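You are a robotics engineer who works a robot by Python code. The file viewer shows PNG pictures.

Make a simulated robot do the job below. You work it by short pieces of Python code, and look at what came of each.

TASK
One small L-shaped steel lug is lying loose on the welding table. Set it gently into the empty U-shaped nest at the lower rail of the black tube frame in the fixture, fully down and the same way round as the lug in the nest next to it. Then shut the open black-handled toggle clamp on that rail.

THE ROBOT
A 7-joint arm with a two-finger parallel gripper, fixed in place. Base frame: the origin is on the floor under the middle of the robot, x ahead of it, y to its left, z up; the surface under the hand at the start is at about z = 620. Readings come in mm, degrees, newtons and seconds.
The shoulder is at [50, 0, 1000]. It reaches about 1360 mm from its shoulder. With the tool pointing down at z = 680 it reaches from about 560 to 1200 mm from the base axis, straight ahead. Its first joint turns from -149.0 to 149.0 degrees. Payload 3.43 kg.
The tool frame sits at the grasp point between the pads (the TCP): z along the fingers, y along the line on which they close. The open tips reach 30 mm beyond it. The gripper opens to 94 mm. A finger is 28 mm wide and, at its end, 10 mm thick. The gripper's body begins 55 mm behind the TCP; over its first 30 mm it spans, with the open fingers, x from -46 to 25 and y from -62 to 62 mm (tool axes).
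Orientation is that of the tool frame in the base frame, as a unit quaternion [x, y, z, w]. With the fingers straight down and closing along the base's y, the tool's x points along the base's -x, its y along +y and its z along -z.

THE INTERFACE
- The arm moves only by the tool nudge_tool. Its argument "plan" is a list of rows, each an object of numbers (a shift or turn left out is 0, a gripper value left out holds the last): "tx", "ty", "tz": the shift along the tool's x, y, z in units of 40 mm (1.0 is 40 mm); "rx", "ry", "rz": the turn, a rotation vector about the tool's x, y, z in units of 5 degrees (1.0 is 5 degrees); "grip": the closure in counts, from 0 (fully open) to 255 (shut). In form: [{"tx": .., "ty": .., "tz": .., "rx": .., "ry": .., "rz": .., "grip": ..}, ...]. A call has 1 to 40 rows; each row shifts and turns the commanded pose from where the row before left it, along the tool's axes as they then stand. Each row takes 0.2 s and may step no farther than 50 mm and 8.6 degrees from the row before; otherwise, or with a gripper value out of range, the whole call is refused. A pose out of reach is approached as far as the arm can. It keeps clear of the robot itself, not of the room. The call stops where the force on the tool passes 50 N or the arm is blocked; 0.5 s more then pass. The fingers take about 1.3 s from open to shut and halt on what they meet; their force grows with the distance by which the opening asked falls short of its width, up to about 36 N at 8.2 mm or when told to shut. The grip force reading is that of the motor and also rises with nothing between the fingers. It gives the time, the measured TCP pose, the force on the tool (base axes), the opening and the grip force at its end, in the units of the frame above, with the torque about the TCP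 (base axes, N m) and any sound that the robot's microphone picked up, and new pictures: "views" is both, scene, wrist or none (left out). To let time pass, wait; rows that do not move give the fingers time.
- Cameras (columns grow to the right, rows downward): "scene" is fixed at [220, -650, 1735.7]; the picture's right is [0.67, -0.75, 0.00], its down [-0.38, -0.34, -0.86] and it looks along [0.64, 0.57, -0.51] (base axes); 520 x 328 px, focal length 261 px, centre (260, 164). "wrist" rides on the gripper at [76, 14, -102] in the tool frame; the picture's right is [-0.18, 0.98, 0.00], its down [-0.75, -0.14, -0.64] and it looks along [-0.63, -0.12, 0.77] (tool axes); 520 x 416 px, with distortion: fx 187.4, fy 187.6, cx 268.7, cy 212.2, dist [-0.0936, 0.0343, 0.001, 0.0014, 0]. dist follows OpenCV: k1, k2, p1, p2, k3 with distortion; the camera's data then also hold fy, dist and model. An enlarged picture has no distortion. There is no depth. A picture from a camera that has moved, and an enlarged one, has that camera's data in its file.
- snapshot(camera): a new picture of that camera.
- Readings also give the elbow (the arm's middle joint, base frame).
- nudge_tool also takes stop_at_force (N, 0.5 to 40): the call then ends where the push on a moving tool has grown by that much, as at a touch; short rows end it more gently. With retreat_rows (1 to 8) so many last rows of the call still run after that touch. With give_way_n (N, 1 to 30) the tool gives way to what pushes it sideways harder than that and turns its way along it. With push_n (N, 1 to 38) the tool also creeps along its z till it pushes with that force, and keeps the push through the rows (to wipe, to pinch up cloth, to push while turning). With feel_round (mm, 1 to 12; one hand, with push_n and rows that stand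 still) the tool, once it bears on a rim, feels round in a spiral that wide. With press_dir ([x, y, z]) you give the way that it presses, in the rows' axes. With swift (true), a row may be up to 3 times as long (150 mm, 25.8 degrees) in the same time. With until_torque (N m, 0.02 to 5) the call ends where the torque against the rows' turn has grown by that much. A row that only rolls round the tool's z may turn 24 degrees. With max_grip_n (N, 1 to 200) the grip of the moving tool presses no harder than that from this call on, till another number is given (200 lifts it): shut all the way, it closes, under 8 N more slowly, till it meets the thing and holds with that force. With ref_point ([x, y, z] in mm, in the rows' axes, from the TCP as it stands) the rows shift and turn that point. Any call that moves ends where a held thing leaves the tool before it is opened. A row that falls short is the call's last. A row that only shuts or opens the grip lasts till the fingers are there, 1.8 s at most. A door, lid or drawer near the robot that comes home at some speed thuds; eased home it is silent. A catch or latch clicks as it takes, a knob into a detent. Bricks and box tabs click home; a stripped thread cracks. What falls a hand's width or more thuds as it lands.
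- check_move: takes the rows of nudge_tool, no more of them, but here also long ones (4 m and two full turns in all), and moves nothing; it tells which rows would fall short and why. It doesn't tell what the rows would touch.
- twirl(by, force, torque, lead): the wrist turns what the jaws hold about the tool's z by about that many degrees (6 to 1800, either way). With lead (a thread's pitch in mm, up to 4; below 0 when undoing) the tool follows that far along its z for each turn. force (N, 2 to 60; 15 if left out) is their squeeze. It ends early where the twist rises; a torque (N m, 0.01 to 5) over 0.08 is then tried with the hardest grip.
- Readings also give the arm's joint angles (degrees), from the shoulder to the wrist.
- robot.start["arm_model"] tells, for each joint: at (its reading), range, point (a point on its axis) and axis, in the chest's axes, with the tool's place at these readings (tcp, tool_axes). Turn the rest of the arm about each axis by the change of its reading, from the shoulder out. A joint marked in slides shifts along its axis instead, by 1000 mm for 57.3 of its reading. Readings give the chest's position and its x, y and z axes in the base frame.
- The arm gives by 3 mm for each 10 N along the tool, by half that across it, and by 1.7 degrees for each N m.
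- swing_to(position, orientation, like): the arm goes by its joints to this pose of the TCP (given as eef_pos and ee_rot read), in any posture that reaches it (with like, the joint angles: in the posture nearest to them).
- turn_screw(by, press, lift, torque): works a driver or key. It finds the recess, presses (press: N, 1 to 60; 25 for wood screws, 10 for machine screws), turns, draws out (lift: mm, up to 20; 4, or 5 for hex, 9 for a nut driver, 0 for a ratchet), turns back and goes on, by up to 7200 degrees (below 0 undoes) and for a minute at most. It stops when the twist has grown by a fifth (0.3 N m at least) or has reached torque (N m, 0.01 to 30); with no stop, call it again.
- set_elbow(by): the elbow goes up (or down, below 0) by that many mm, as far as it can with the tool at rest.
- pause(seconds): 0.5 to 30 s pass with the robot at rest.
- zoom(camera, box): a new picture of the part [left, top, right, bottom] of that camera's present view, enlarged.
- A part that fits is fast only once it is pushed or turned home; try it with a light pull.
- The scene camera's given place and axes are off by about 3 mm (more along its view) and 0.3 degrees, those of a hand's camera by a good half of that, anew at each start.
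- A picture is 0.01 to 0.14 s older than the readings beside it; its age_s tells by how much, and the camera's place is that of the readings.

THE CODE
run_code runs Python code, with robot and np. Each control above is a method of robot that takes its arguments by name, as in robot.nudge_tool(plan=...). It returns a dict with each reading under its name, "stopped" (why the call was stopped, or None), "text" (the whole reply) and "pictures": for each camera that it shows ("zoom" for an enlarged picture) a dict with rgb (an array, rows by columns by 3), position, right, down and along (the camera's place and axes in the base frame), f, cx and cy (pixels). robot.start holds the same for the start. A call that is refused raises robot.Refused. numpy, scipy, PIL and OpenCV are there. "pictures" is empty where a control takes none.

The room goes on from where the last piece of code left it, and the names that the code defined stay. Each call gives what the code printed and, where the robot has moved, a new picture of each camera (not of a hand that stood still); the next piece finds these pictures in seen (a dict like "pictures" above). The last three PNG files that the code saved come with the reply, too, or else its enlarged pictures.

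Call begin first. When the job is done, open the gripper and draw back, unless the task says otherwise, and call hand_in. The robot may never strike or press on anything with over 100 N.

Request:
begin()

```text
The code runs in /workdir/runs/start0.
time: 0.0
eef_pos: [940.7, 280.4, 1136.5]
ee_rot: [0.0, 1.0, 0.0, 0.001]
contact_force: [-0.2, -0.1, -0.1]
ft_torque: [0.01, 0.0, -0.02]
gripper_width: 94.1
gripper_force: 0.1
joint angles: [-17.6, 109.9, 14.1, 14.1, 0.0, -109.9, 17.6]
elbow: [850.8, 252.5, 1302.2]
chest position: [0.5, -0.9, 1000.9]
chest axes: [[1.0, 0.0, 0.0], [0.0, 1.0, 0.0], [0.0, 0.0, 1.0]]
at 0 s; pictures: scene, wrist
```

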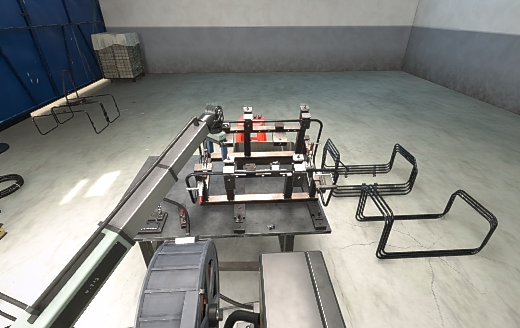

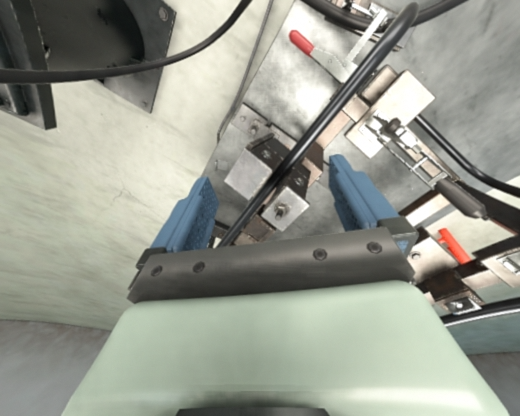

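```python
print(robot.start.keys())
print(robot.start['arm_model'])
for k,v in robot.start['pictures'].items():
    print(k,{a:b for a,b in v.items() if a!='rgb'})
r=robot.zoom(camera='scene',box=[130,90,350,250])
r=robot.zoom(camera='scene',box=[185,145,275,215])
r=robot.zoom(camera='scene',box=[255,145,345,245])
print(r['text'])
```

```text
dict_keys(['stopped', 'text', 'time', 'eef_pos', 'ee_rot', 'contact_force', 'ft_torque', 'gripper_width', 'gripper_force', 'joint angles', 'elbow', 'chest position', 'chest axes', 'pictures', 'arm_model'])
{'at': [-17.56, 109.86, 14.09, 14.09, 0.0, -109.86, 17.56], 'range': [[-147.0, 147.0], [38.0, 138.0], [0.0, 19.0], [0.0, 19.0], [-164.0, 164.0], [-115.0, 115.0], [-172.0, 172.0]], 'point': [[50.0, 0.0, -130.0], [50.0, 0.0, 0.0], [611.3, 177.6, 212.6], [849.9, 253.1, 303.0], [849.9, 253.1, 303.0], [939.5, 281.5, 337.0], [939.5, 281.5, 272.0]], 'axis': [[0.0, 0.0, -1.0], [0.3017, -0.9534, 0.0], [0.8967, 0.2837, 0.3397], [0.8967, 0.2837, 0.3397], [0.8967, 0.2837, 0.3397], [0.3017, -0.9534, 0.0], [0.0, 0.0, -1.0]], 'slides': [False, False, True, True, False, False, False], 'tcp': [939.5, 281.5, 137.0], 'tool_axes': [[-1.0, 0.0, 0.0], [0.0, 1.0, 0.0], [0.0, 0.0, -1.0]]}
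scene {'position': array([ 220. , -650. , 1735.7]), 'right': array([ 0.667 , -0.7451,  0.    ]), 'down': array([-0.3792, -0.3394, -0.8608]), 'along': array([ 0.6414,  0.5742, -0.5089]), 'f': 261.0, 'cx': 260.0, 'cy': 164.0, 'age_s': 0.015}
wrist {'position': array([ 864. ,  294.1, 1238.4]), 'right': array([1.856e-01, 9.826e-01, 7.000e-04]), 'down': array([ 0.7539, -0.1428,  0.6413]), 'along': array([ 0.6303, -0.1185, -0.7673]), 'f': 187.4, 'cx': 268.7, 'cy': 212.2, 'fy': 187.6, 'dist': array([-0.0936,  0.0343,  0.001 ,  0.0014,  0.    ]), 'model': 'radial', 'age_s': 0.029}
3.28 times; it has an f, cx and cy of its own
at 0 s; pictures: 002_zoom.png, 003_zoom.png, 004_zoom.png
```

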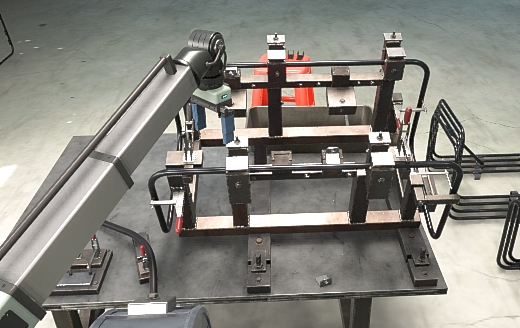

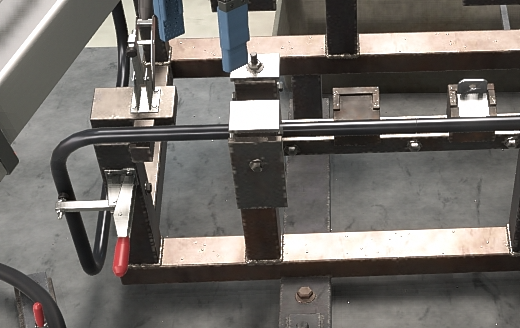

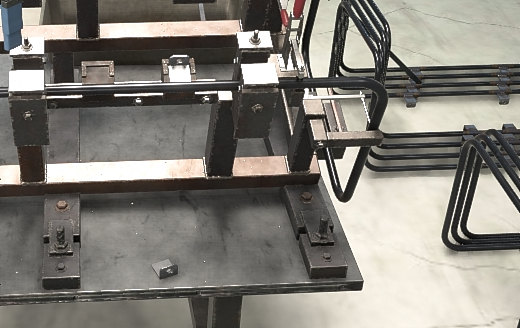

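```python
r=robot.zoom(camera='scene',box=[236,155,286,186])
r=robot.zoom(camera='scene',box=[250,210,294,240])
r=robot.zoom(camera='scene',box=[190,125,260,185])
```

```text
at 0 s; pictures: 005_zoom.png, 006_zoom.png, 007_zoom.png
```

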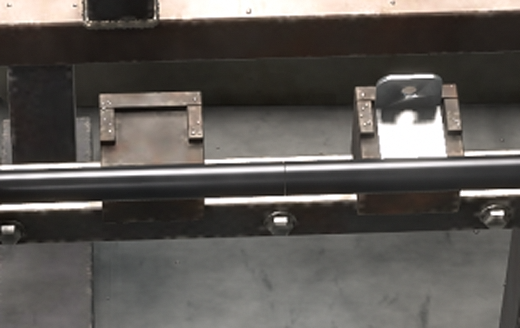

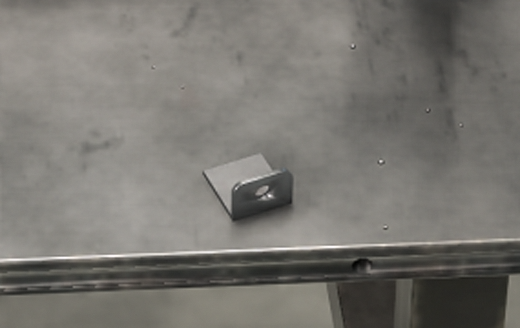

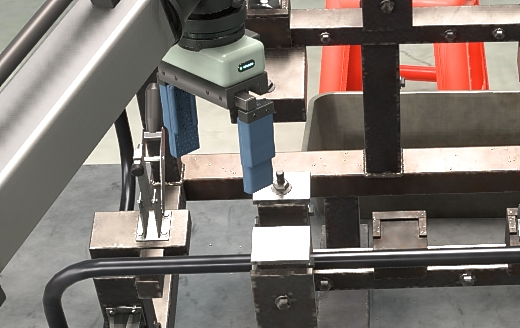

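```python
r=robot.zoom(camera='wrist',box=[330,60,520,250])
r=robot.zoom(camera='wrist',box=[200,0,420,240])
r=robot.zoom(camera='scene',box=[285,130,345,210])
```

```text
at 0 s; pictures: 008_zoom.png, 009_zoom.png, 010_zoom.png
```

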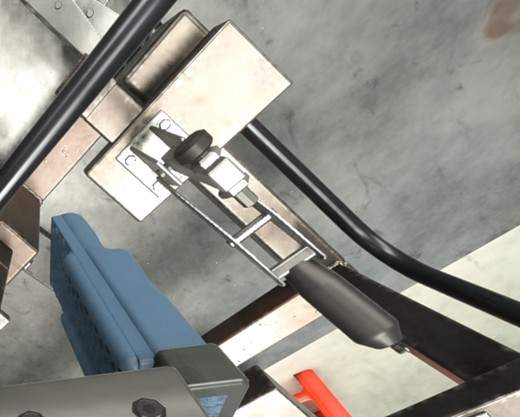

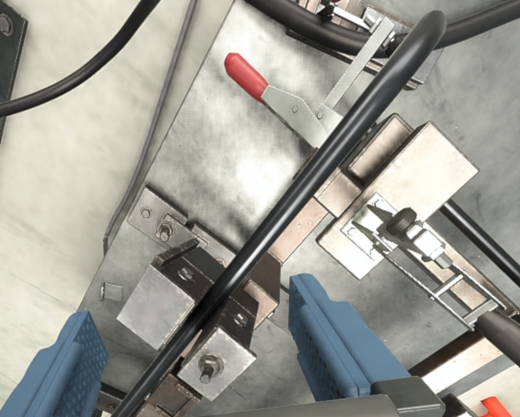

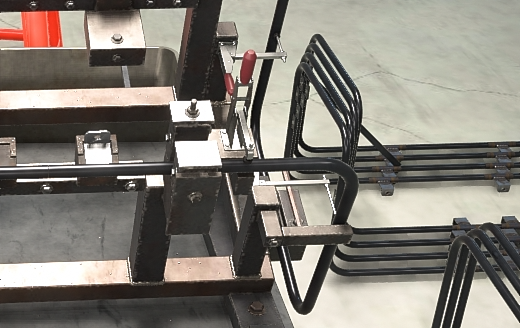

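```python
import cv2
from scipy.spatial.transform import Rotation as Rot
from PIL import Image
np.set_printoptions(precision=2,suppress=True,linewidth=150)
def ray(p,u,v):
    if 'dist' in p and p.get('dist') is not None:
        K=np.array([[p['f'],0,p['cx']],[0,p.get('fy',p['f']),p['cy']],[0,0,1]])
        x,y=cv2.undistortPointsIter(np.array([[[u,v]]],float),K,np.array(p['dist']),None,None,(3,100,1e-9))[0,0]
    else:
        x=(u-p['cx'])/p['f'];y=(v-p['cy'])/p.get('fy',p['f'])
    d=x*np.array(p['right'])+y*np.array(p['down'])+np.array(p['along'])
    return np.array(p['position'],float),d/np.linalg.norm(d)
def atz(p,u,v,z):
    o,d=ray(p,u,v);return o+d*(z-o[2])/d[2]
def proj(p,X):
    X=np.atleast_2d(np.array(X,float))-p['position']
    c=np.stack([X@p['right'],X@p['down'],X@p['along']],1)
    if 'dist' in p and p.get('dist') is not None:
        K=np.array([[p['f'],0,p['cx']],[0,p.get('fy',p['f']),p['cy']],[0,0,1]])
        return cv2.projectPoints(c,np.zeros(3),np.zeros(3),K,np.array(p['dist']))[0][:,0]
    return np.stack([p['cx']+p['f']*c[:,0]/c[:,2],p['cy']+p.get('fy',p['f'])*c[:,1]/c[:,2]],1)
def tri(obs):
    A=np.zeros((3,3));b=np.zeros(3);rs=[]
    for p,u,v in obs:
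        o,d=ray(p,u,v);M=np.eye(3)-np.outer(d,d);A+=M;b+=M@o;rs.append((o,M))
    X=np.linalg.solve(A,b)
    return X,np.array([np.linalg.norm(M@(X-o)) for o,M in rs])
Z={}
def zoom(name,cam,box):
    r=robot.zoom(camera=cam,box=[float(b) for b in box]);Z[name]=r['pictures']['zoom'];return Z[name]
a=zoom('s_nest','scene',[236,155,286,186])
b=zoom('s_lug','scene',[250,210,294,240])
c=zoom('s_cl','scene',[190,125,260,185])
d=zoom('w_cl','wrist',[330,60,520,250])
e=zoom('w0','wrist',[200,0,420,240])
print({k:v for k,v in a.items() if k!='rgb'})
print('lug',atz(b,233,219,620),atz(b,293,203,620),atz(b,203,172,620))
print('bolt',tri([(c,281,174),(e,205,377)]))
print('lug',tri([(b,250,185),(e,111,292)]))
print('handle',tri([(c,152,85),(d,395,342)]))
print('plate corner',tri([(c,190,210),(d,140,220)]))
print('plate corner',tri([(c,187,246),(d,86,170)]))
print('plate corner',tri([(c,90,248),(d,227,20)]))
print('plate corner',tri([(c,94,211),(d,291,84)]))
```

```text
{'position': array([ 220. , -650. , 1735.7]), 'right': array([ 0.67, -0.75,  0.  ]), 'down': array([-0.38, -0.34, -0.86]), 'along': array([ 0.64,  0.57, -0.51]), 'f': 2714.2, 'cx': 249.6, 'cy': 96.4, 'age_s': 0.015}
lug [1094.86   57.97  620.  ] [1125.67   41.43  620.  ] [1111.07   93.08  620.  ]
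bolt (array([1011.35,  278.1 , 1067.02]), array([1.88, 1.88]))
lug (array([1124.77,   70.34,  615.54]), array([0.47, 0.47]))
handle (array([1066.44,  548.23, 1057.89]), array([3.49, 3.49]))
plate corner (array([1007.4 ,  426.92,  968.27]), array([0.1, 0.1]))
plate corner (array([969.63, 389.14, 956.08]), array([1.14, 1.14]))
plate corner (array([900.03, 460.06, 957.15]), array([1.28, 1.28]))
plate corner (array([936.04, 498.65, 970.25]), array([0.48, 0.48]))
at 0 s; pictures: 013_zoom.png, 014_zoom.png, 015_zoom.png
```

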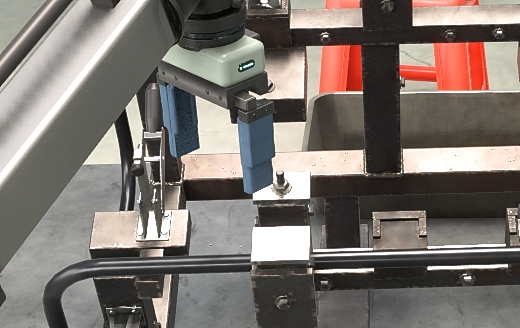

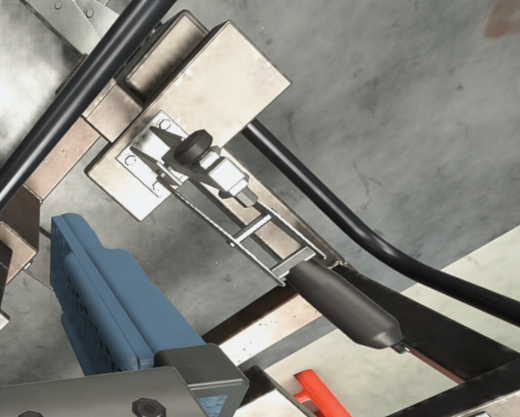

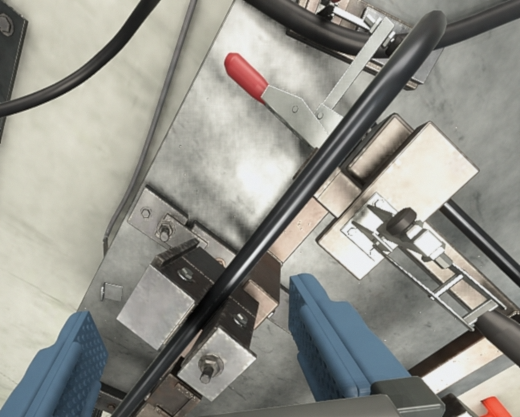

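```python
for z in (940,960,980): print(z,atz(a,150,125,z),atz(a,410,125,z))
S=dict(last=robot.start)
def upd(r):
    S['last']=r;return r
def pose():
    r=S['last'];return np.array(r['eef_pos'],float),Rot.from_quat(r['ee_rot']).as_matrix()
def Rdown(yaw):
    # yaw: heading (deg) of the tool's -x (the way the hand camera looks), fingers straight down
    return Rot.from_euler('z',yaw,degrees=True).as_matrix()@np.diag([-1.,1,-1])
def rows_to(p,R,step=30,astep=6,grip=None,start=None):
    p0,R0=start if start is not None else pose()
    p=np.array(p,float)
    rv=Rot.from_matrix(R0.T@R).as_rotvec()
    n=int(max(1,np.ceil(np.linalg.norm(p-p0)/step),np.ceil(np.degrees(np.linalg.norm(rv))/astep)))
    rows=[];Rc=R0.copy();dR=Rot.from_rotvec(rv/n).as_matrix()
    for i in range(n):
        t=Rc.T@(p-p0)/n/40;w=np.degrees(rv)/n/5
        row=dict(tx=t[0],ty=t[1],tz=t[2],rx=w[0],ry=w[1],rz=w[2])
        row={k:float(v) for k,v in row.items()}
        if grip is not None: row['grip']=grip
        rows.append(row);Rc=Rc@dR
    return rows
def show(r):
    R=Rot.from_quat(r['ee_rot']).as_matrix()
    print('t',r['time'],'pos',r['eef_pos'],'z',R[:,2].round(3),'-x',(-R[:,0]).round(3),'F',r['contact_force'],'T',r['ft_torque'],'w',r['gripper_width'],'gf',r['gripper_force'],'J',r['joint angles'],'stop',r['stopped'])
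def go(p,R=None,step=30,astep=6,grip=None,**kw):
    if R is None: R=pose()[1]
    rows=rows_to(p,R,step,astep,grip)
    for i in range(0,len(rows),40):
        r=upd(robot.nudge_tool(plan=rows[i:i+40],**kw))
        if r['stopped']: break
    show(r);return r
def chk(p,R,start=None):
    r=robot.check_move(plan=rows_to(p,R,150,25,start=start));print(r['text']);return r
chk([1000,200,1190],Rdown(45))
```

```text
940 [1161.57  268.59  940.  ] [1259.73  158.94  940.  ]
960 [1137.91  245.5   960.  ] [1233.59  138.61  960.  ]
980 [1114.24  222.41  980.  ] [1207.46  118.28  980.  ]
would fall short: row 2 (row 2: the arm would meet the robot's body; short by 31.0 mm and 13.0 degrees; another posture of the arm reaches the last pose)
at 0 s; pictures: scene, wrist
```

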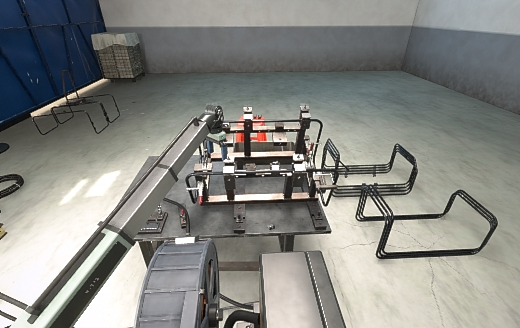

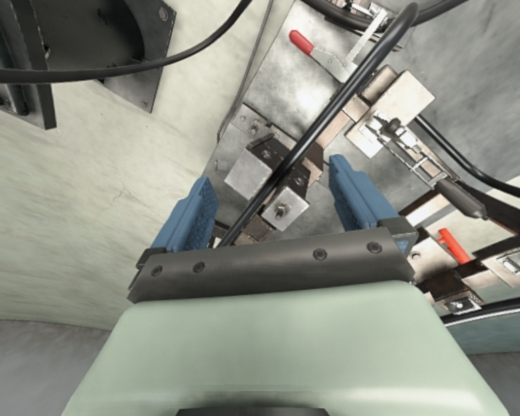

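```python
for p,yaw in [([1000,200,1150],45),([1050,200,1150],45),([1100,200,1150],45),([1100,200,1150],0),([1150,200,1150],45),([1150,200,1150],-45),([1150,200,1150],135),([1150,200,1150],-135)]:
    print(p,yaw);chk(p,Rdown(yaw))
```

```text
[1000, 200, 1150] 45
every row is in reach
[1050, 200, 1150] 45
every row is in reach
[1100, 200, 1150] 45
every row is in reach
[1100, 200, 1150] 0
every row is in reach
[1150, 200, 1150] 45
every row is in reach
[1150, 200, 1150] -45
every row is in reach
[1150, 200, 1150] 135
every row is in reach
[1150, 200, 1150] -135
every row is in reach
at 0 s; pictures: scene, wrist
```

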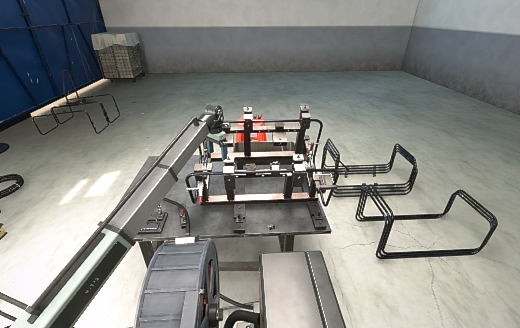

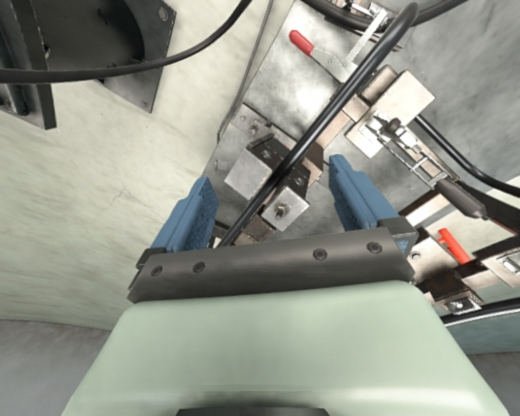

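```python
r=go([1000,180,1150],Rdown(45))
r=go([1120,130,1150],Rdown(45))
```

```text
t 2.1 pos [998.2, 182.9, 1150.4] z [ 0.  0. -1.] -x [0.71 0.71 0.  ] F [0.4, 0.5, 0.3] T [0.01, -0.02, -0.01] w 94.1 gf 0.1 J [-10.9, 109.9, 15.1, 15.1, 0.0, -109.9, -34.1] stop None
t 3.6 pos [1120.9, 127.7, 1150.4] z [-0.  0. -1.] -x [ 0.71  0.71 -0.  ] F [-0.2, -0.7, -0.2] T [-0.02, -0.02, -0.02] w 94.1 gf 0.1 J [-6.8, 108.0, 18.2, 18.2, 0.2, -108.2, -38.3] stop None
at 4 s; pictures: scene, wrist
```

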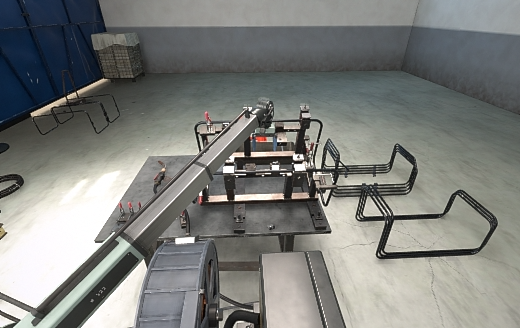

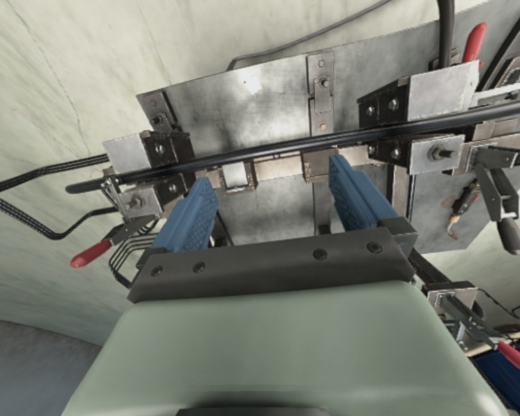

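```python
W1=seen['wrist'];SC1=seen['scene']
zoom('n1_full','wrist',[195,130,285,202])
zoom('n1_empty','wrist',[275,125,365,197])
zoom('l1','wrist',[210,50,300,122])
```

```text
at 4 s; pictures: 030_zoom.png, 031_zoom.png, 032_zoom.png
```

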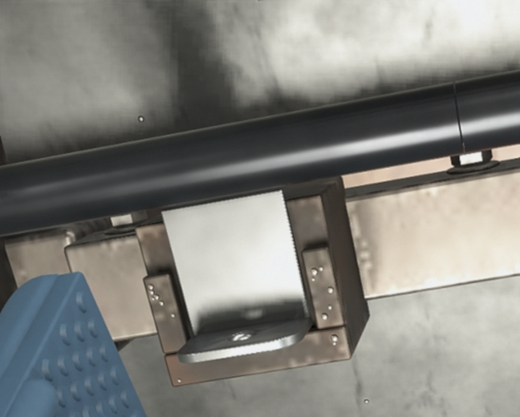

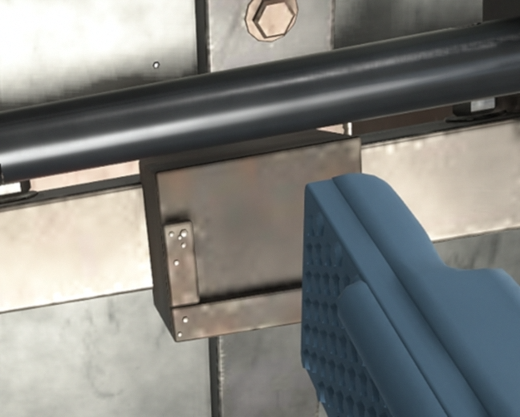

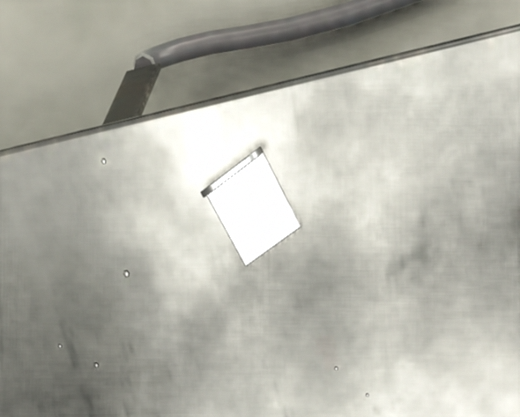

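```python
zoom('c1','wrist',[400,110,520,270])
zoom('s_c1','scene',[180,120,250,185])
zoom('s_all','scene',[180,90,340,240])
```

```text
at 4 s; pictures: 033_zoom.png, 034_zoom.png, 035_zoom.png
```

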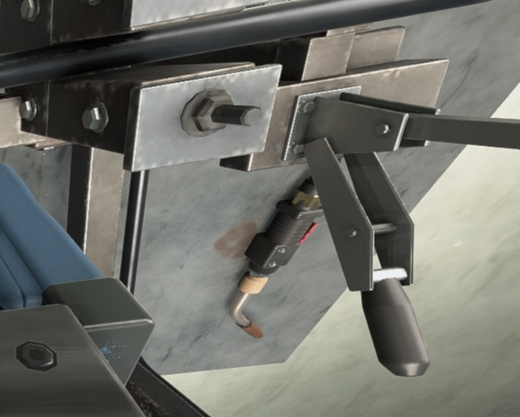

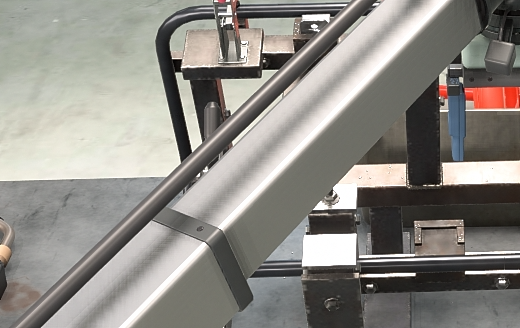

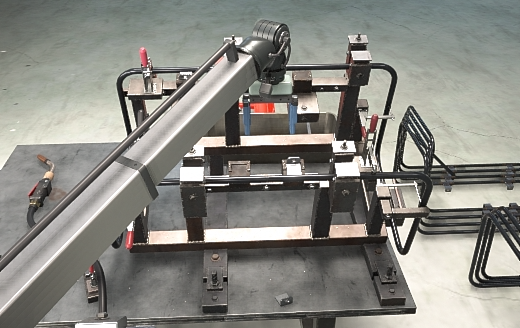

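```python
def zoomat(name,cam,X,w=87,pic=None):
    p=pic if pic is not None else robot.snapshot(camera=cam)['pictures'][cam]
    u,v=proj(p,X)[0];H=416 if cam=='wrist' else 328
    h=w*H/520
    l=min(max(u-w/2,0),520-w);t=min(max(v-h/2,0),H-h)
    return zoom(name,cam,[l,t,l+w,t+h])
NE=np.array([1138,245,960.]);NF=np.array([1233,139,960.])
chk([1120,190,1140],Rdown(45))
r=go([1125,210,1135],Rdown(45))
zoomat('n2_empty','wrist',NE);zoomat('n2_full','wrist',NF);zoomat('l2','wrist',[1118,62,630])
```

```text
every row is in reach
t 4.7 pos [1125.1, 210.9, 1134.9] z [-0. -0. -1.] -x [ 0.71  0.71 -0.  ] F [-0.3, -0.3, 0.8] T [-0.01, -0.01, -0.01] w 94.1 gf 0.1 J [-11.1, 107.0, 18.5, 18.5, 0.0, -107.1, -33.9] stop None
at 5 s; pictures: scene, wrist, 039_zoom.png, 041_zoom.png, 043_zoom.png
```

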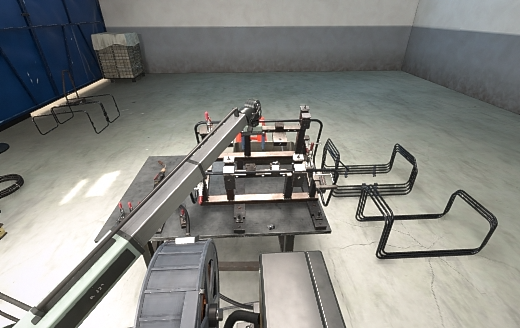

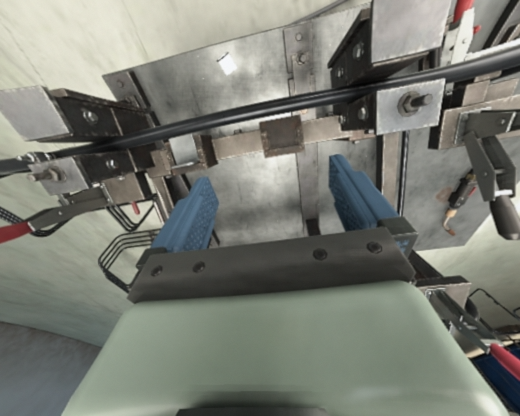

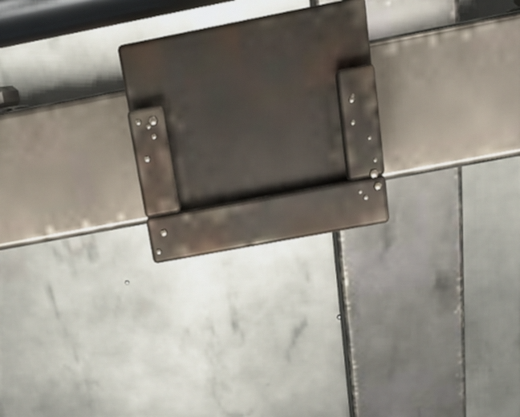

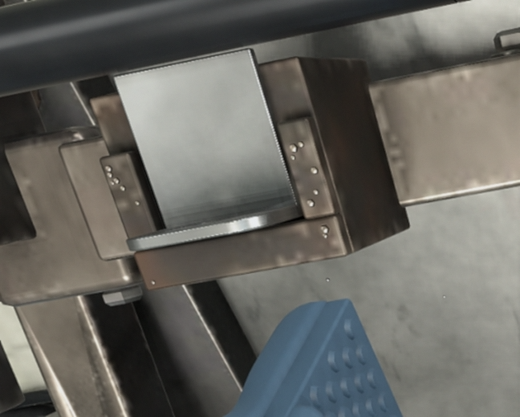

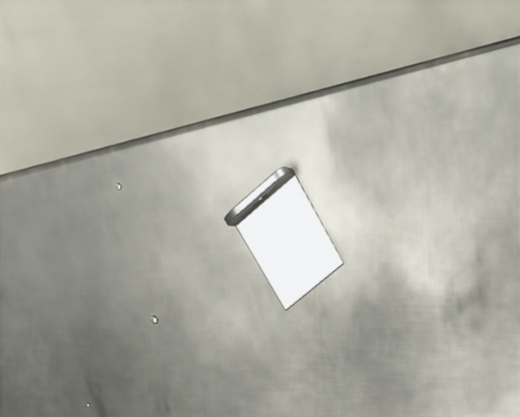

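```python
W2=seen['wrist']
def T(name,*obs):
    X,e=tri([(Z[n] if isinstance(n,str) else n,u,v) for n,u,v in obs]);print(name,X,e,'uvz',uvz(X));return X
O=np.array([1138,245,0.]);U=np.array([1,-1,0])/2**.5;V=np.array([1,1,0])/2**.5
def uvz(X): X=np.array(X,float);return np.array([(X-O)@U,(X-O)@V,X[2]])
def xyz(u,v,z): return O+u*U+v*V+np.array([0,0,z])
T('e bead1',('n1_empty',183,234),('n2_empty',153,120))
T('e bead2',('n1_empty',176,263),('n2_empty',147,159))
T('e bead3',('n1_empty',185,320),('n2_empty',164,233))
T('e bead4',('n1_empty',180,335),('n2_empty',159,252))
T('e corner back',('n1_empty',177,342),('n2_empty',156,263))
T('e corner front',('n1_empty',156,172),('n2_empty',119,47))
T('e corner front2',('n1_empty',360,138),('n2_empty',367,-2))
T('f bead',('n1_full',334,339),('n2_full',324,231))
T('f bead',('n1_full',179,381),('n2_full',153,283))
T('f bead',('n1_full',324,317),('n2_full',310,203))
T('f lug corner',('n1_full',162,211),('n2_full',115,75))
T('f lug corner',('n1_full',282,190),('n2_full',252,48))
T('f corner back',('n1_full',350,359),('n2_full',350,254))
T('table bead',('l1',104,161),('l2',119,186))
T('table bead',('l1',127,273),('l2',155,319))
T('lug',('l1',247,266),('l2',286,310))
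T('lug',('l1',301,227),('l2',344,264))
T('lug',('l1',247,266),('l2',286,310),('s_lug',262,153))
T('lug',('l1',301,227),('l2',344,264),('s_lug',203,171))
```

```text
e bead1 [1129.28  206.25  978.63] [0.37 0.37] uvz [ 21.24 -33.57 978.63]
e bead2 [1136.65  209.6   980.91] [0.21 0.21] uvz [ 24.07 -25.99 980.91]
e bead3 [1147.51  221.82  985.69] [0.15 0.15] uvz [ 23.12  -9.67 985.69]
e bead4 [1151.5   223.07  987.46] [0.14 0.14] uvz [ 25.06  -5.96 987.46]
e corner back [1154.01  224.    987.45] [0.07 0.07] uvz [ 26.17  -3.53 987.45]
e corner front [1122.88  192.5   967.01] [0.06 0.06] uvz [ 26.43 -47.82 967.01]
e corner front2 [1083.13  233.6   965.55] [0.49 0.49] uvz [-30.74 -46.86 965.55]
f bead [1212.44  154.94  986.91] [0.06 0.06] uvz [116.32 -11.05 986.91]
f bead [1250.98  123.3   988.64] [0.02 0.02] uvz [165.95  -6.17 988.64]
f bead [1208.52  149.03  984.98] [0.09 0.09] uvz [117.72 -18.   984.98]
f lug corner [1212.3    95.74  970.79] [0.25 0.25] uvz [158.08 -53.01 970.79]
f lug corner [1187.64  121.35  969.29] [0.35 0.35] uvz [122.53 -52.33 969.29]
f corner back [1216.12  162.97  985.5 ] [0.38 0.38] uvz [113.25  -2.77 985.5 ]
table bead [1151.41   -0.48  612.32] [0.4 0.4] uvz [ 183.07 -164.1   612.32]
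table bead [1189.94   32.03  611.59] [0.26 0.26] uvz [ 187.32 -113.86  611.59]
lug [1148.62   85.58  615.41] [0.19 0.19] uvz [ 120.24 -105.21  615.41]
lug [1116.94  100.59  610.84] [0.38 0.38] uvz [  87.22 -117.    610.84]
lug [1149.72   84.79  611.64] [0.89 0.8  1.57] uvz [ 121.57 -105.    611.64]
lug [1117.37  100.13  611.5 ] [0.45 1.02 1.38] uvz [  87.85 -117.03  611.5 ]
at 5 s; pictures: none, as the robot has not moved
```

```python
def big(p,fn,box=None,s=2,marks=None):
    p=Z[p] if isinstance(p,str) else p
    im=p['rgb'].astype(np.uint8)
    if box is None: box=[0,0,im.shape[1],im.shape[0]]
    l,t,rr,b=box
    c=cv2.resize(im[t:b,l:rr],None,fx=s,fy=s,interpolation=cv2.INTER_CUBIC)
    if marks is not None:
        for u,v in marks:
            x=(u-l+.5)*s-.5;y=(v-t+.5)*s-.5
            cv2.circle(c,(int(round(x*16)),int(round(y*16))),40,(255,0,0),1,cv2.LINE_AA,4)
    Image.fromarray(c).save(fn)
big(W1,'a.png',[0,0,520,280],2);big(W2,'b.png',[0,0,520,280],2)
```

```text
at 5 s; pictures: a.png, b.png
```

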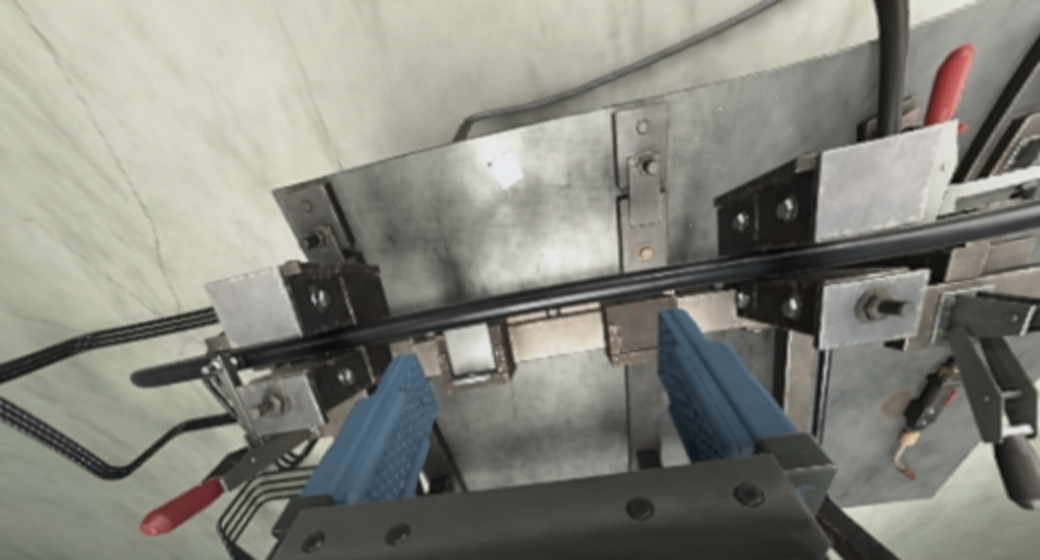

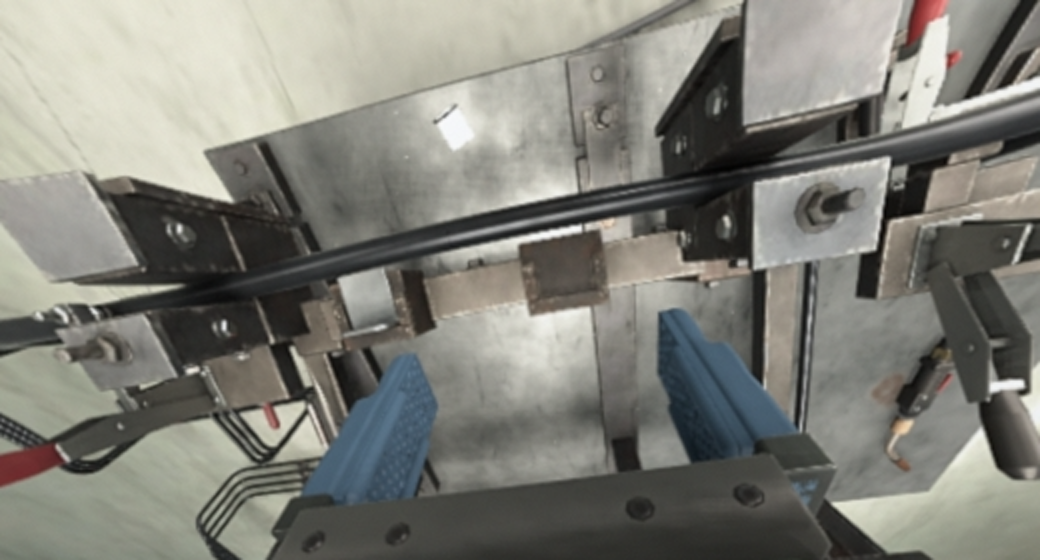

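```python
def T2(n,a,b): return T(n,(W1,a[0]/2-.25,a[1]/2-.25),(W2,b[0]/2-.25,b[1]/2-.25))
T2('Lblock inner c1',(822,284),(753,182));T2('Lblock inner c2',(816,345),(752,268));T2('Lblock inner c3',(929,270),(890,157))
T2('Lblock outer c',(814,242),(745,124));T2('Lblock low',(717,203),(657,130));T2('Lbolt',(900,306),(853,197))
T2('Rblock outer c',(277,267),(80,172));T2('Rblock outer c2',(302,337),(140,272));T2('Rblock low',(380,267),(300,226));T2('Rblock bolt',(319,299),(180,233))
T2('table corner',(273,190),(205,151))
T2('L foot bolt',(650,166),(603,118))
T('tube seam',('n1_full',458,117),('s_nest',285,177))
r=go([1050,120,1150],Rdown(-30))
r=go([950,60,1140],Rdown(-110))
```

```text
Lblock inner c1 [1020.56  258.78 1039.62] [0.4 0.4] uvz [ -92.79  -73.3  1039.62]
Lblock inner c2 [1045.42  288.11 1045.18] [0.03 0.03] uvz [ -95.95  -34.99 1045.18]
Lblock inner c3 [ 981.44  297.76 1044.2 ] [0.44 0.44] uvz [-148.01  -73.39 1044.2 ]
Lblock outer c [1007.11  241.77 1027.82] [1.31 1.31] uvz [ -90.27  -94.84 1027.82]
Lblock low [1010.41  241.23  885.99] [0.39 0.39] uvz [-87.55 -92.89 885.99]
Lbolt [1005.06  285.85 1064.13] [1.07 1.07] uvz [-122.89  -65.12 1064.13]
Rblock outer c [1206.61  -16.36 1015.58] [0.22 0.22] uvz [ 233.32 -136.29 1015.58]
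Rblock outer c2 [1238.53   13.   1028.22] [0.6 0.6] uvz [ 235.13  -92.96 1028.22]
Rblock low [1261.72    6.76  825.24] [0.84 0.84] uvz [255.94 -80.98 825.24]
Rblock bolt [1231.41    4.03  986.42] [0.33 0.33] uvz [ 236.44 -104.34  986.42]
table corner [1342.59 -212.22  609.53] [0.03 0.03] uvz [ 467.97 -178.64  609.53]
L foot bolt [1008.56  223.59  685.63] [0.82 0.82] uvz [ -76.38 -106.67  685.63]
tube seam [1144.33  152.28  962.34] [0.09 0.09] uvz [ 70.04 -61.08 962.34]
t 7.8 pos [1049.7, 120.1, 1149.5] z [ 0.01 -0.   -1.  ] -x [ 0.87 -0.5   0.01] F [0.4, 0.5, -0.9] T [0.01, -0.01, -0.01] w 94.1 gf 0.2 J [-6.9, 109.2, 16.2, 16.2, -0.2, -108.7, 36.9] stop None
t 11.0 pos [950.1, 58.2, 1140.2] z [-0. -0. -1.] -x [-0.34 -0.94  0.  ] F [0.6, -0.2, -0.8] T [0.01, 0.01, -0.02] w 94.1 gf 0.1 J [-3.7, 110.6, 13.3, 13.3, -0.1, -110.7, 113.6] stop None
at 11 s; pictures: scene, wrist
```

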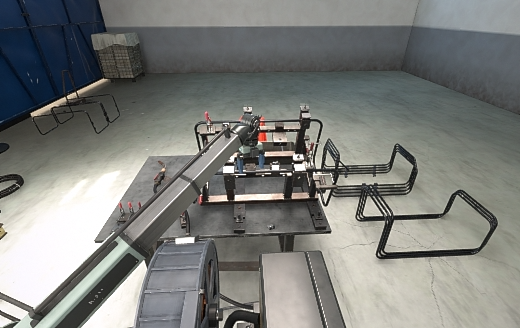

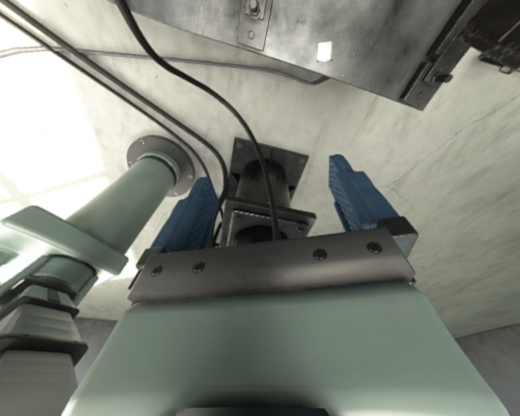

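```python
W3=seen['wrist'];SC3=seen['scene']
zoomat('l3','wrist',[1125,75,620])
r=go([900,-60,1130],Rdown(-140))
W4=robot.snapshot(camera='wrist')['pictures']['wrist']
big(W3,'a.png',[0,0,520,280],2);big(W4,'b.png',[0,0,520,416],2);big(robot.start['pictures']['wrist'],'c.png',[0,0,520,280],2)
```

```text
t 12.6 pos [899.5, -58.6, 1130.5] z [ 0.    0.01 -1.  ] -x [-0.77 -0.64 -0.01] F [0.6, 0.3, 0.3] T [0.0, 0.01, 0.01] w 94.1 gf 0.1 J [4.0, 111.2, 11.8, 11.8, 0.5, -111.1, 136.2] stop None
at 13 s; pictures: scene, wrist, a.png, b.png, c.png
```

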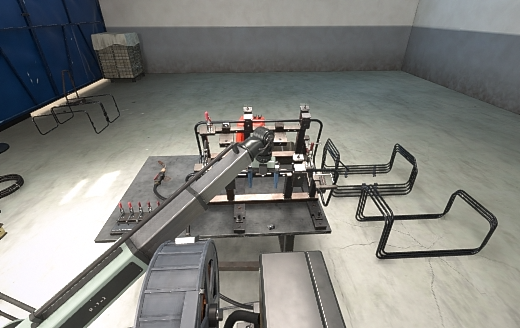

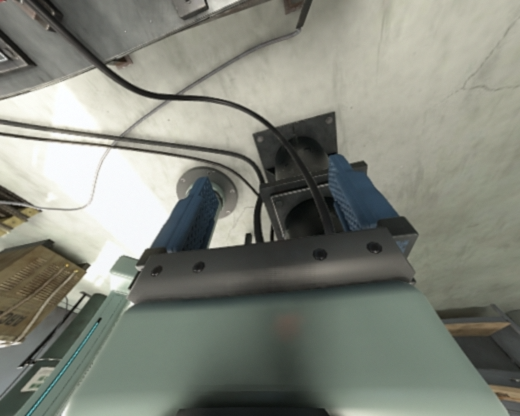

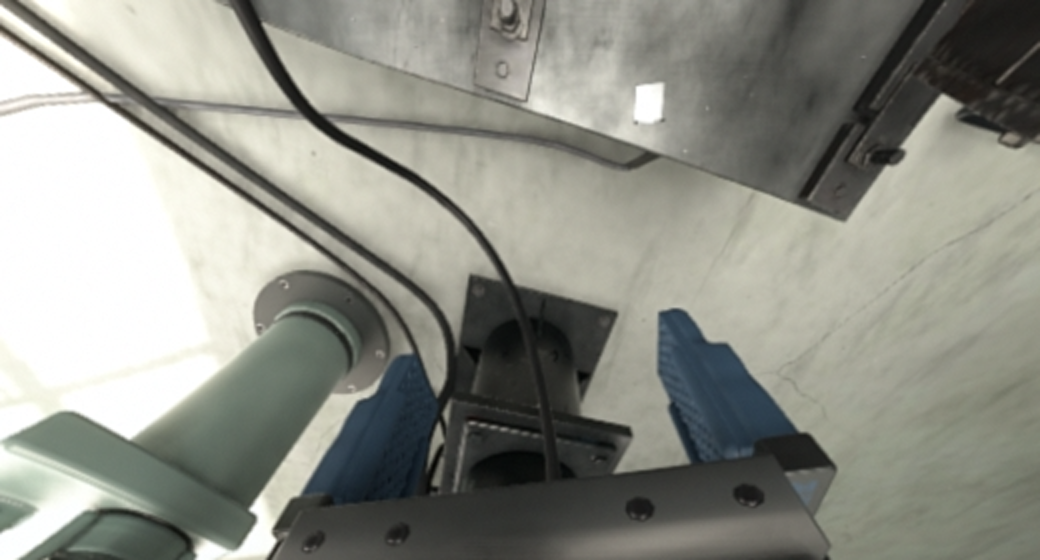

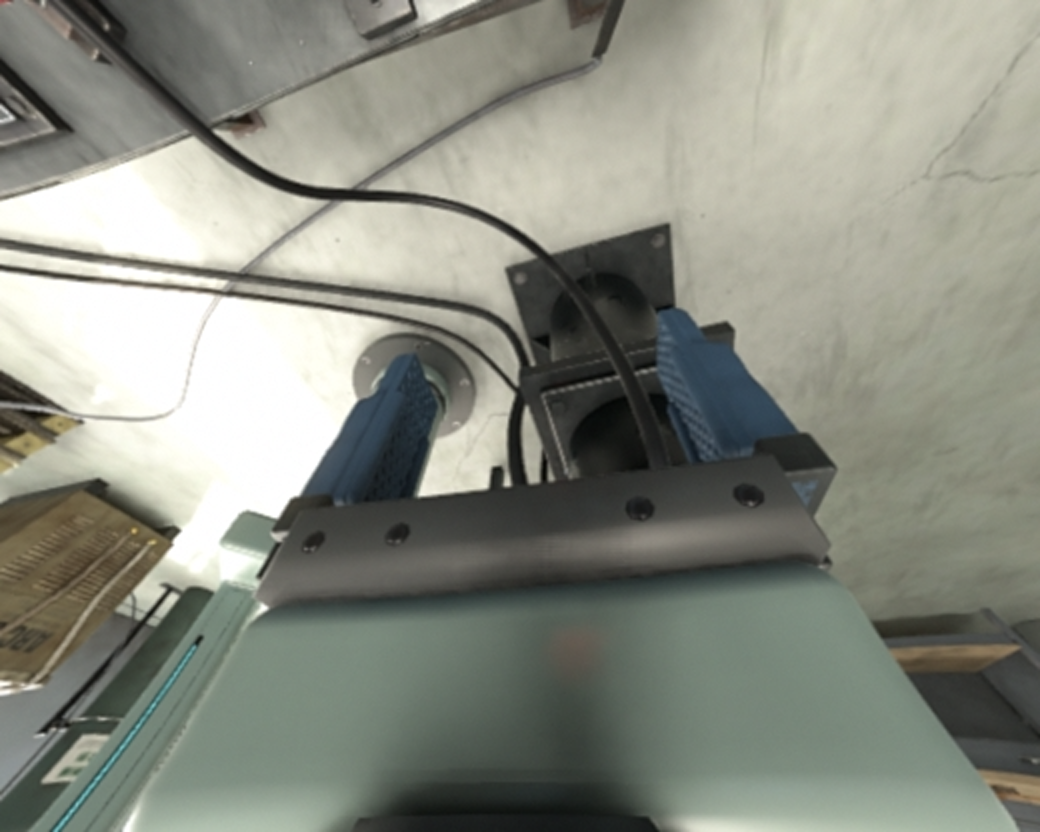

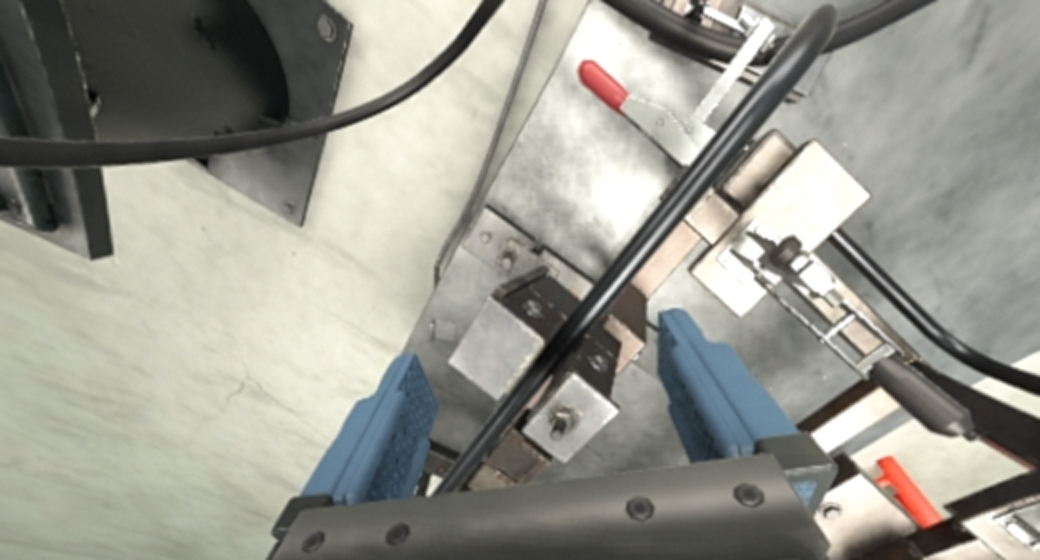

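```python
W0=robot.start['pictures']['wrist']
c3=np.array([(240,0),(262,45),(290,90),(320,122),(360,148),(410,176),(460,213),(495,260),(520,310),(537,370),(548,430),(553,480)])/2
c4=np.array([(110,50),(160,95),(210,140),(260,174),(310,192),(370,196),(430,200),(490,218),(540,252),(585,303),(620,360),(645,415),(660,465)])/2
c0=np.array([(495,0),(460,45),(410,88),(350,117),(280,135),(200,147),(100,153),(0,152)])/2
def dense(c,n=30): return np.concatenate([np.linspace(c[i],c[i+1],n) for i in range(len(c)-1)])
for q in c0:
    out=[]
    for P,cc in ((W3,c3),(W4,c4)):
        best=min((tri([(W0,*q),(P,*w)]) for w in dense(cc,12)),key=lambda t:t[1].sum())
        out.append((best[0].round(0),best[1].round(1)[0]))
    print(out)
print('ped',tri([(W3,480/2,290/2),(W4,520/2,278/2)]),tri([(W3,632/2,428/2),(W4,730/2,323/2)]))
```

```text
[(array([715., 262., 489.]), np.float64(0.1)), (array([695., 257., 385.]), np.float64(0.0))]
[(array([731., 187., 384.]), np.float64(0.1)), (array([711., 171., 257.]), np.float64(0.1))]
[(array([756.,  66., 311.]), np.float64(0.2)), (array([781., 119., 524.]), np.float64(0.0))]
[(array([782., -37., 390.]), np.float64(1.4)), (array([827., 142., 848.]), np.float64(0.6))]
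[(array([ 786., -139.,  461.]), np.float64(0.9)), (array([ 785., -144.,  455.]), np.float64(0.1))]
[(array([ 787., -202.,  577.]), np.float64(1.2)), (array([ 785., -211.,  564.]), np.float64(1.6))]
[(array([ 790., -229.,  698.]), np.float64(0.8)), (array([ 787., -240.,  688.]), np.float64(0.6))]
[(array([ 789., -250.,  772.]), np.float64(1.7)), (array([ 791., -252.,  768.]), np.float64(1.1))]
ped (array([ 596.11, -159.18,   24.5 ]), array([1.81, 1.81])) (array([ 888.59, -483.18,  570.17]), array([0.51, 0.51]))
at 13 s; pictures: none, as the robot has not moved
```

```python
for z in (610,640,670,700): print(z,uvz(atz(Z['s_all'],262,253,z)),uvz(atz(Z['s_all'],262,240,z)))
r=go([1000,20,1130],Rdown(-60))
chk([1055,10,1050],Rdown(-25))
r=go([1055,10,1050],Rdown(-25))
chk([1055,10,760],Rdown(-25))
zoom('s_a','scene',[215,100,345,240])
```

```text
610 [ 64.74  73.06 610.  ] [ 68.43 136.23 610.  ]
640 [ 62.58  36.95 640.  ] [ 66.17  98.44 640.  ]
670 [ 60.42   0.83 670.  ] [ 63.91  60.64 670.  ]
700 [ 58.27 -35.28 700.  ] [ 61.66  22.84 700.  ]
t 15.8 pos [999.3, 19.3, 1128.8] z [-0. -0. -1.] -x [ 0.5  -0.87 -0.  ] F [-0.1, 0.1, 0.5] T [0.0, -0.01, 0.01] w 94.1 gf 0.1 J [-1.2, 109.1, 14.5, 14.5, -0.1, -109.1, 61.0] stop None
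every row is in reach
t 17.4 pos [1055.8, 8.9, 1050.7] z [-0.  0. -1.] -x [ 0.91 -0.42 -0.  ] F [-0.3, -0.6, 0.4] T [-0.02, 0.0, 0.03] w 94.1 gf 0.1 J [-0.6, 104.0, 15.4, 15.4, -0.1, -104.2, 25.4] stop None
every row is in reach
at 17 s; pictures: scene, wrist, 057_zoom.png
```

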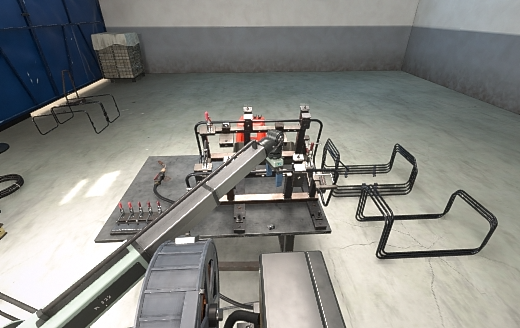

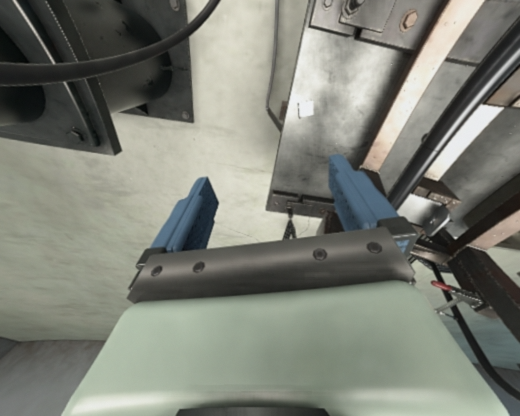

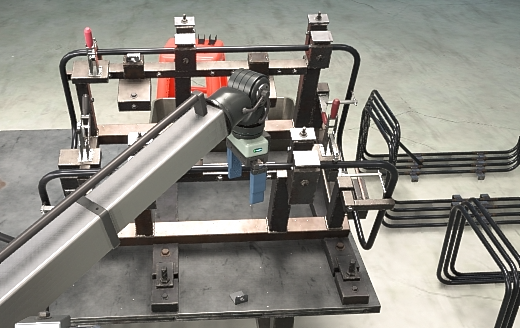

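```python
LUG=np.array([1122,70,620.])
r=go([1055,10,880],Rdown(-25),step=20)
zoomat('l5','wrist',LUG)
r=go([1070,15,740],Rdown(-25),step=15)
zoomat('l6','wrist',LUG)
zoom('s_a','scene',[215,130,345,245])
```

```text
t 19.6 pos [1056.1, 11.2, 876.9] z [-0. -0. -1.] -x [ 0.91 -0.42 -0.  ] F [1.2, -0.1, -0.8] T [-0.01, 0.01, 0.0] w 94.1 gf 0.1 J [-0.7, 94.4, 14.6, 14.6, -0.1, -94.6, 25.6] stop None
t 22.1 pos [1068.9, 15.0, 742.8] z [ 0.  0. -1.] -x [ 0.91 -0.42 -0.  ] F [0.1, 0.0, 0.2] T [-0.06, -0.02, 0.0] w 94.1 gf 0.1 J [-0.8, 86.7, 14.9, 14.9, 0.3, -86.6, 25.8] stop None
at 22 s; pictures: scene, wrist, 061_zoom.png, 064_zoom.png, 065_zoom.png
```

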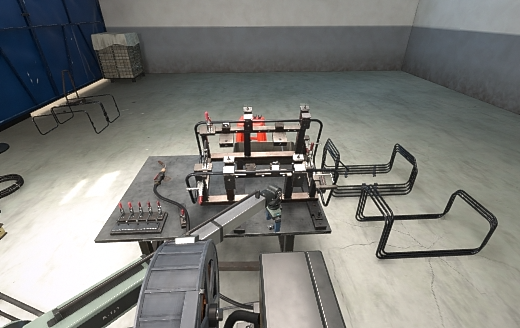

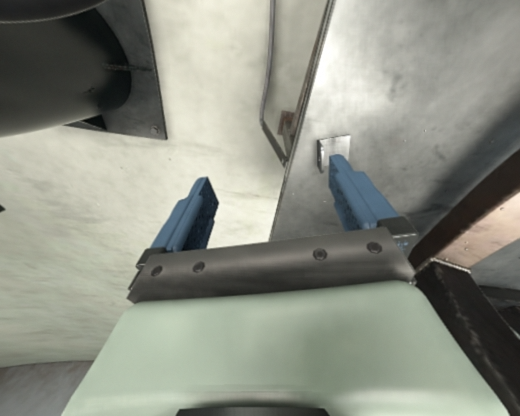

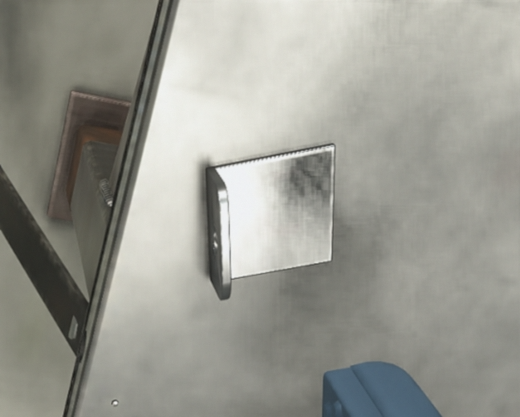

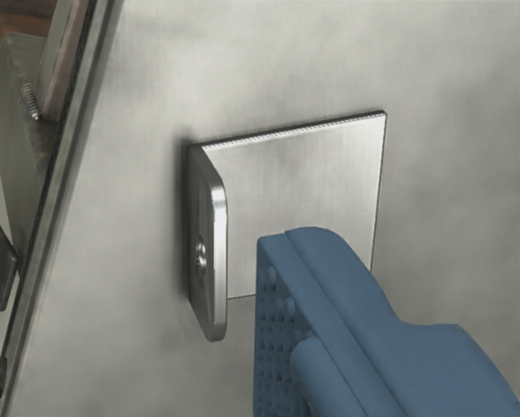

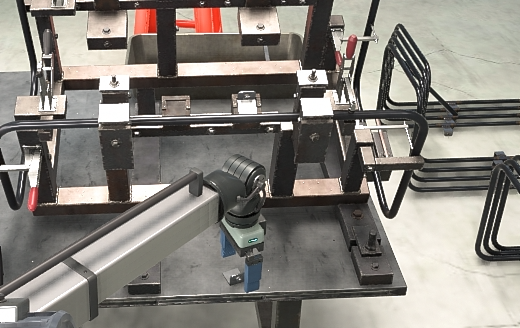

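```python
def still(n=2,**kw):
    r=upd(robot.nudge_tool(plan=[{} if False else dict(tx=0.) for _ in range(n)],**kw));return r
def goto(p,R=None,tol=0.4,it=3,step=20,astep=5,**kw):
    if R is None: R=pose()[1]
    for k in range(it):
        rows=rows_to(p,R,step,astep)+[dict(tx=0.),dict(tx=0.)]
        for i in range(0,len(rows),40):
            r=upd(robot.nudge_tool(plan=rows[i:i+40],**kw))
            if r['stopped']: show(r);return r
        q,Rq=pose()
        if np.linalg.norm(q-p)<tol and np.degrees(Rot.from_matrix(Rq.T@R).magnitude())<0.2: break
    show(r);return r
T('lug c1',('l5',334,145),('l6',385,112),('l2',344,264),('l1',301,227))
T('lug c2',('l5',331,261),('l2',286,310),('l1',247,266))
T('lug hole',('l5',215,243),('l6',201,258),('s_lug',262,190))
r=goto([1108,55,700],Rdown(-25))
zoomat('l7','wrist',LUG,100)
```

```text
lug c1 [1116.37  100.48  621.91] [1.13 0.32 1.5  0.25] uvz [  86.9  -117.48  621.91]
lug c2 [1147.94   85.49  623.  ] [1.34 1.21 0.21] uvz [ 119.82 -105.77  623.  ]
lug hole [1120.1    56.62  625.16] [0.96 1.4  1.94] uvz [ 120.55 -145.86  625.16]
t 24.8 pos [1108.3, 55.1, 700.0] z [ 0.    0.01 -1.  ] -x [ 0.9  -0.43  0.  ] F [0.0, 0.1, -0.5] T [0.0, 0.01, 0.01] w 94.1 gf 0.0 J [-2.9, 84.6, 16.1, 16.1, 0.3, -84.4, 28.3] stop None
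at 25 s; pictures: scene, wrist, 071_zoom.png
```

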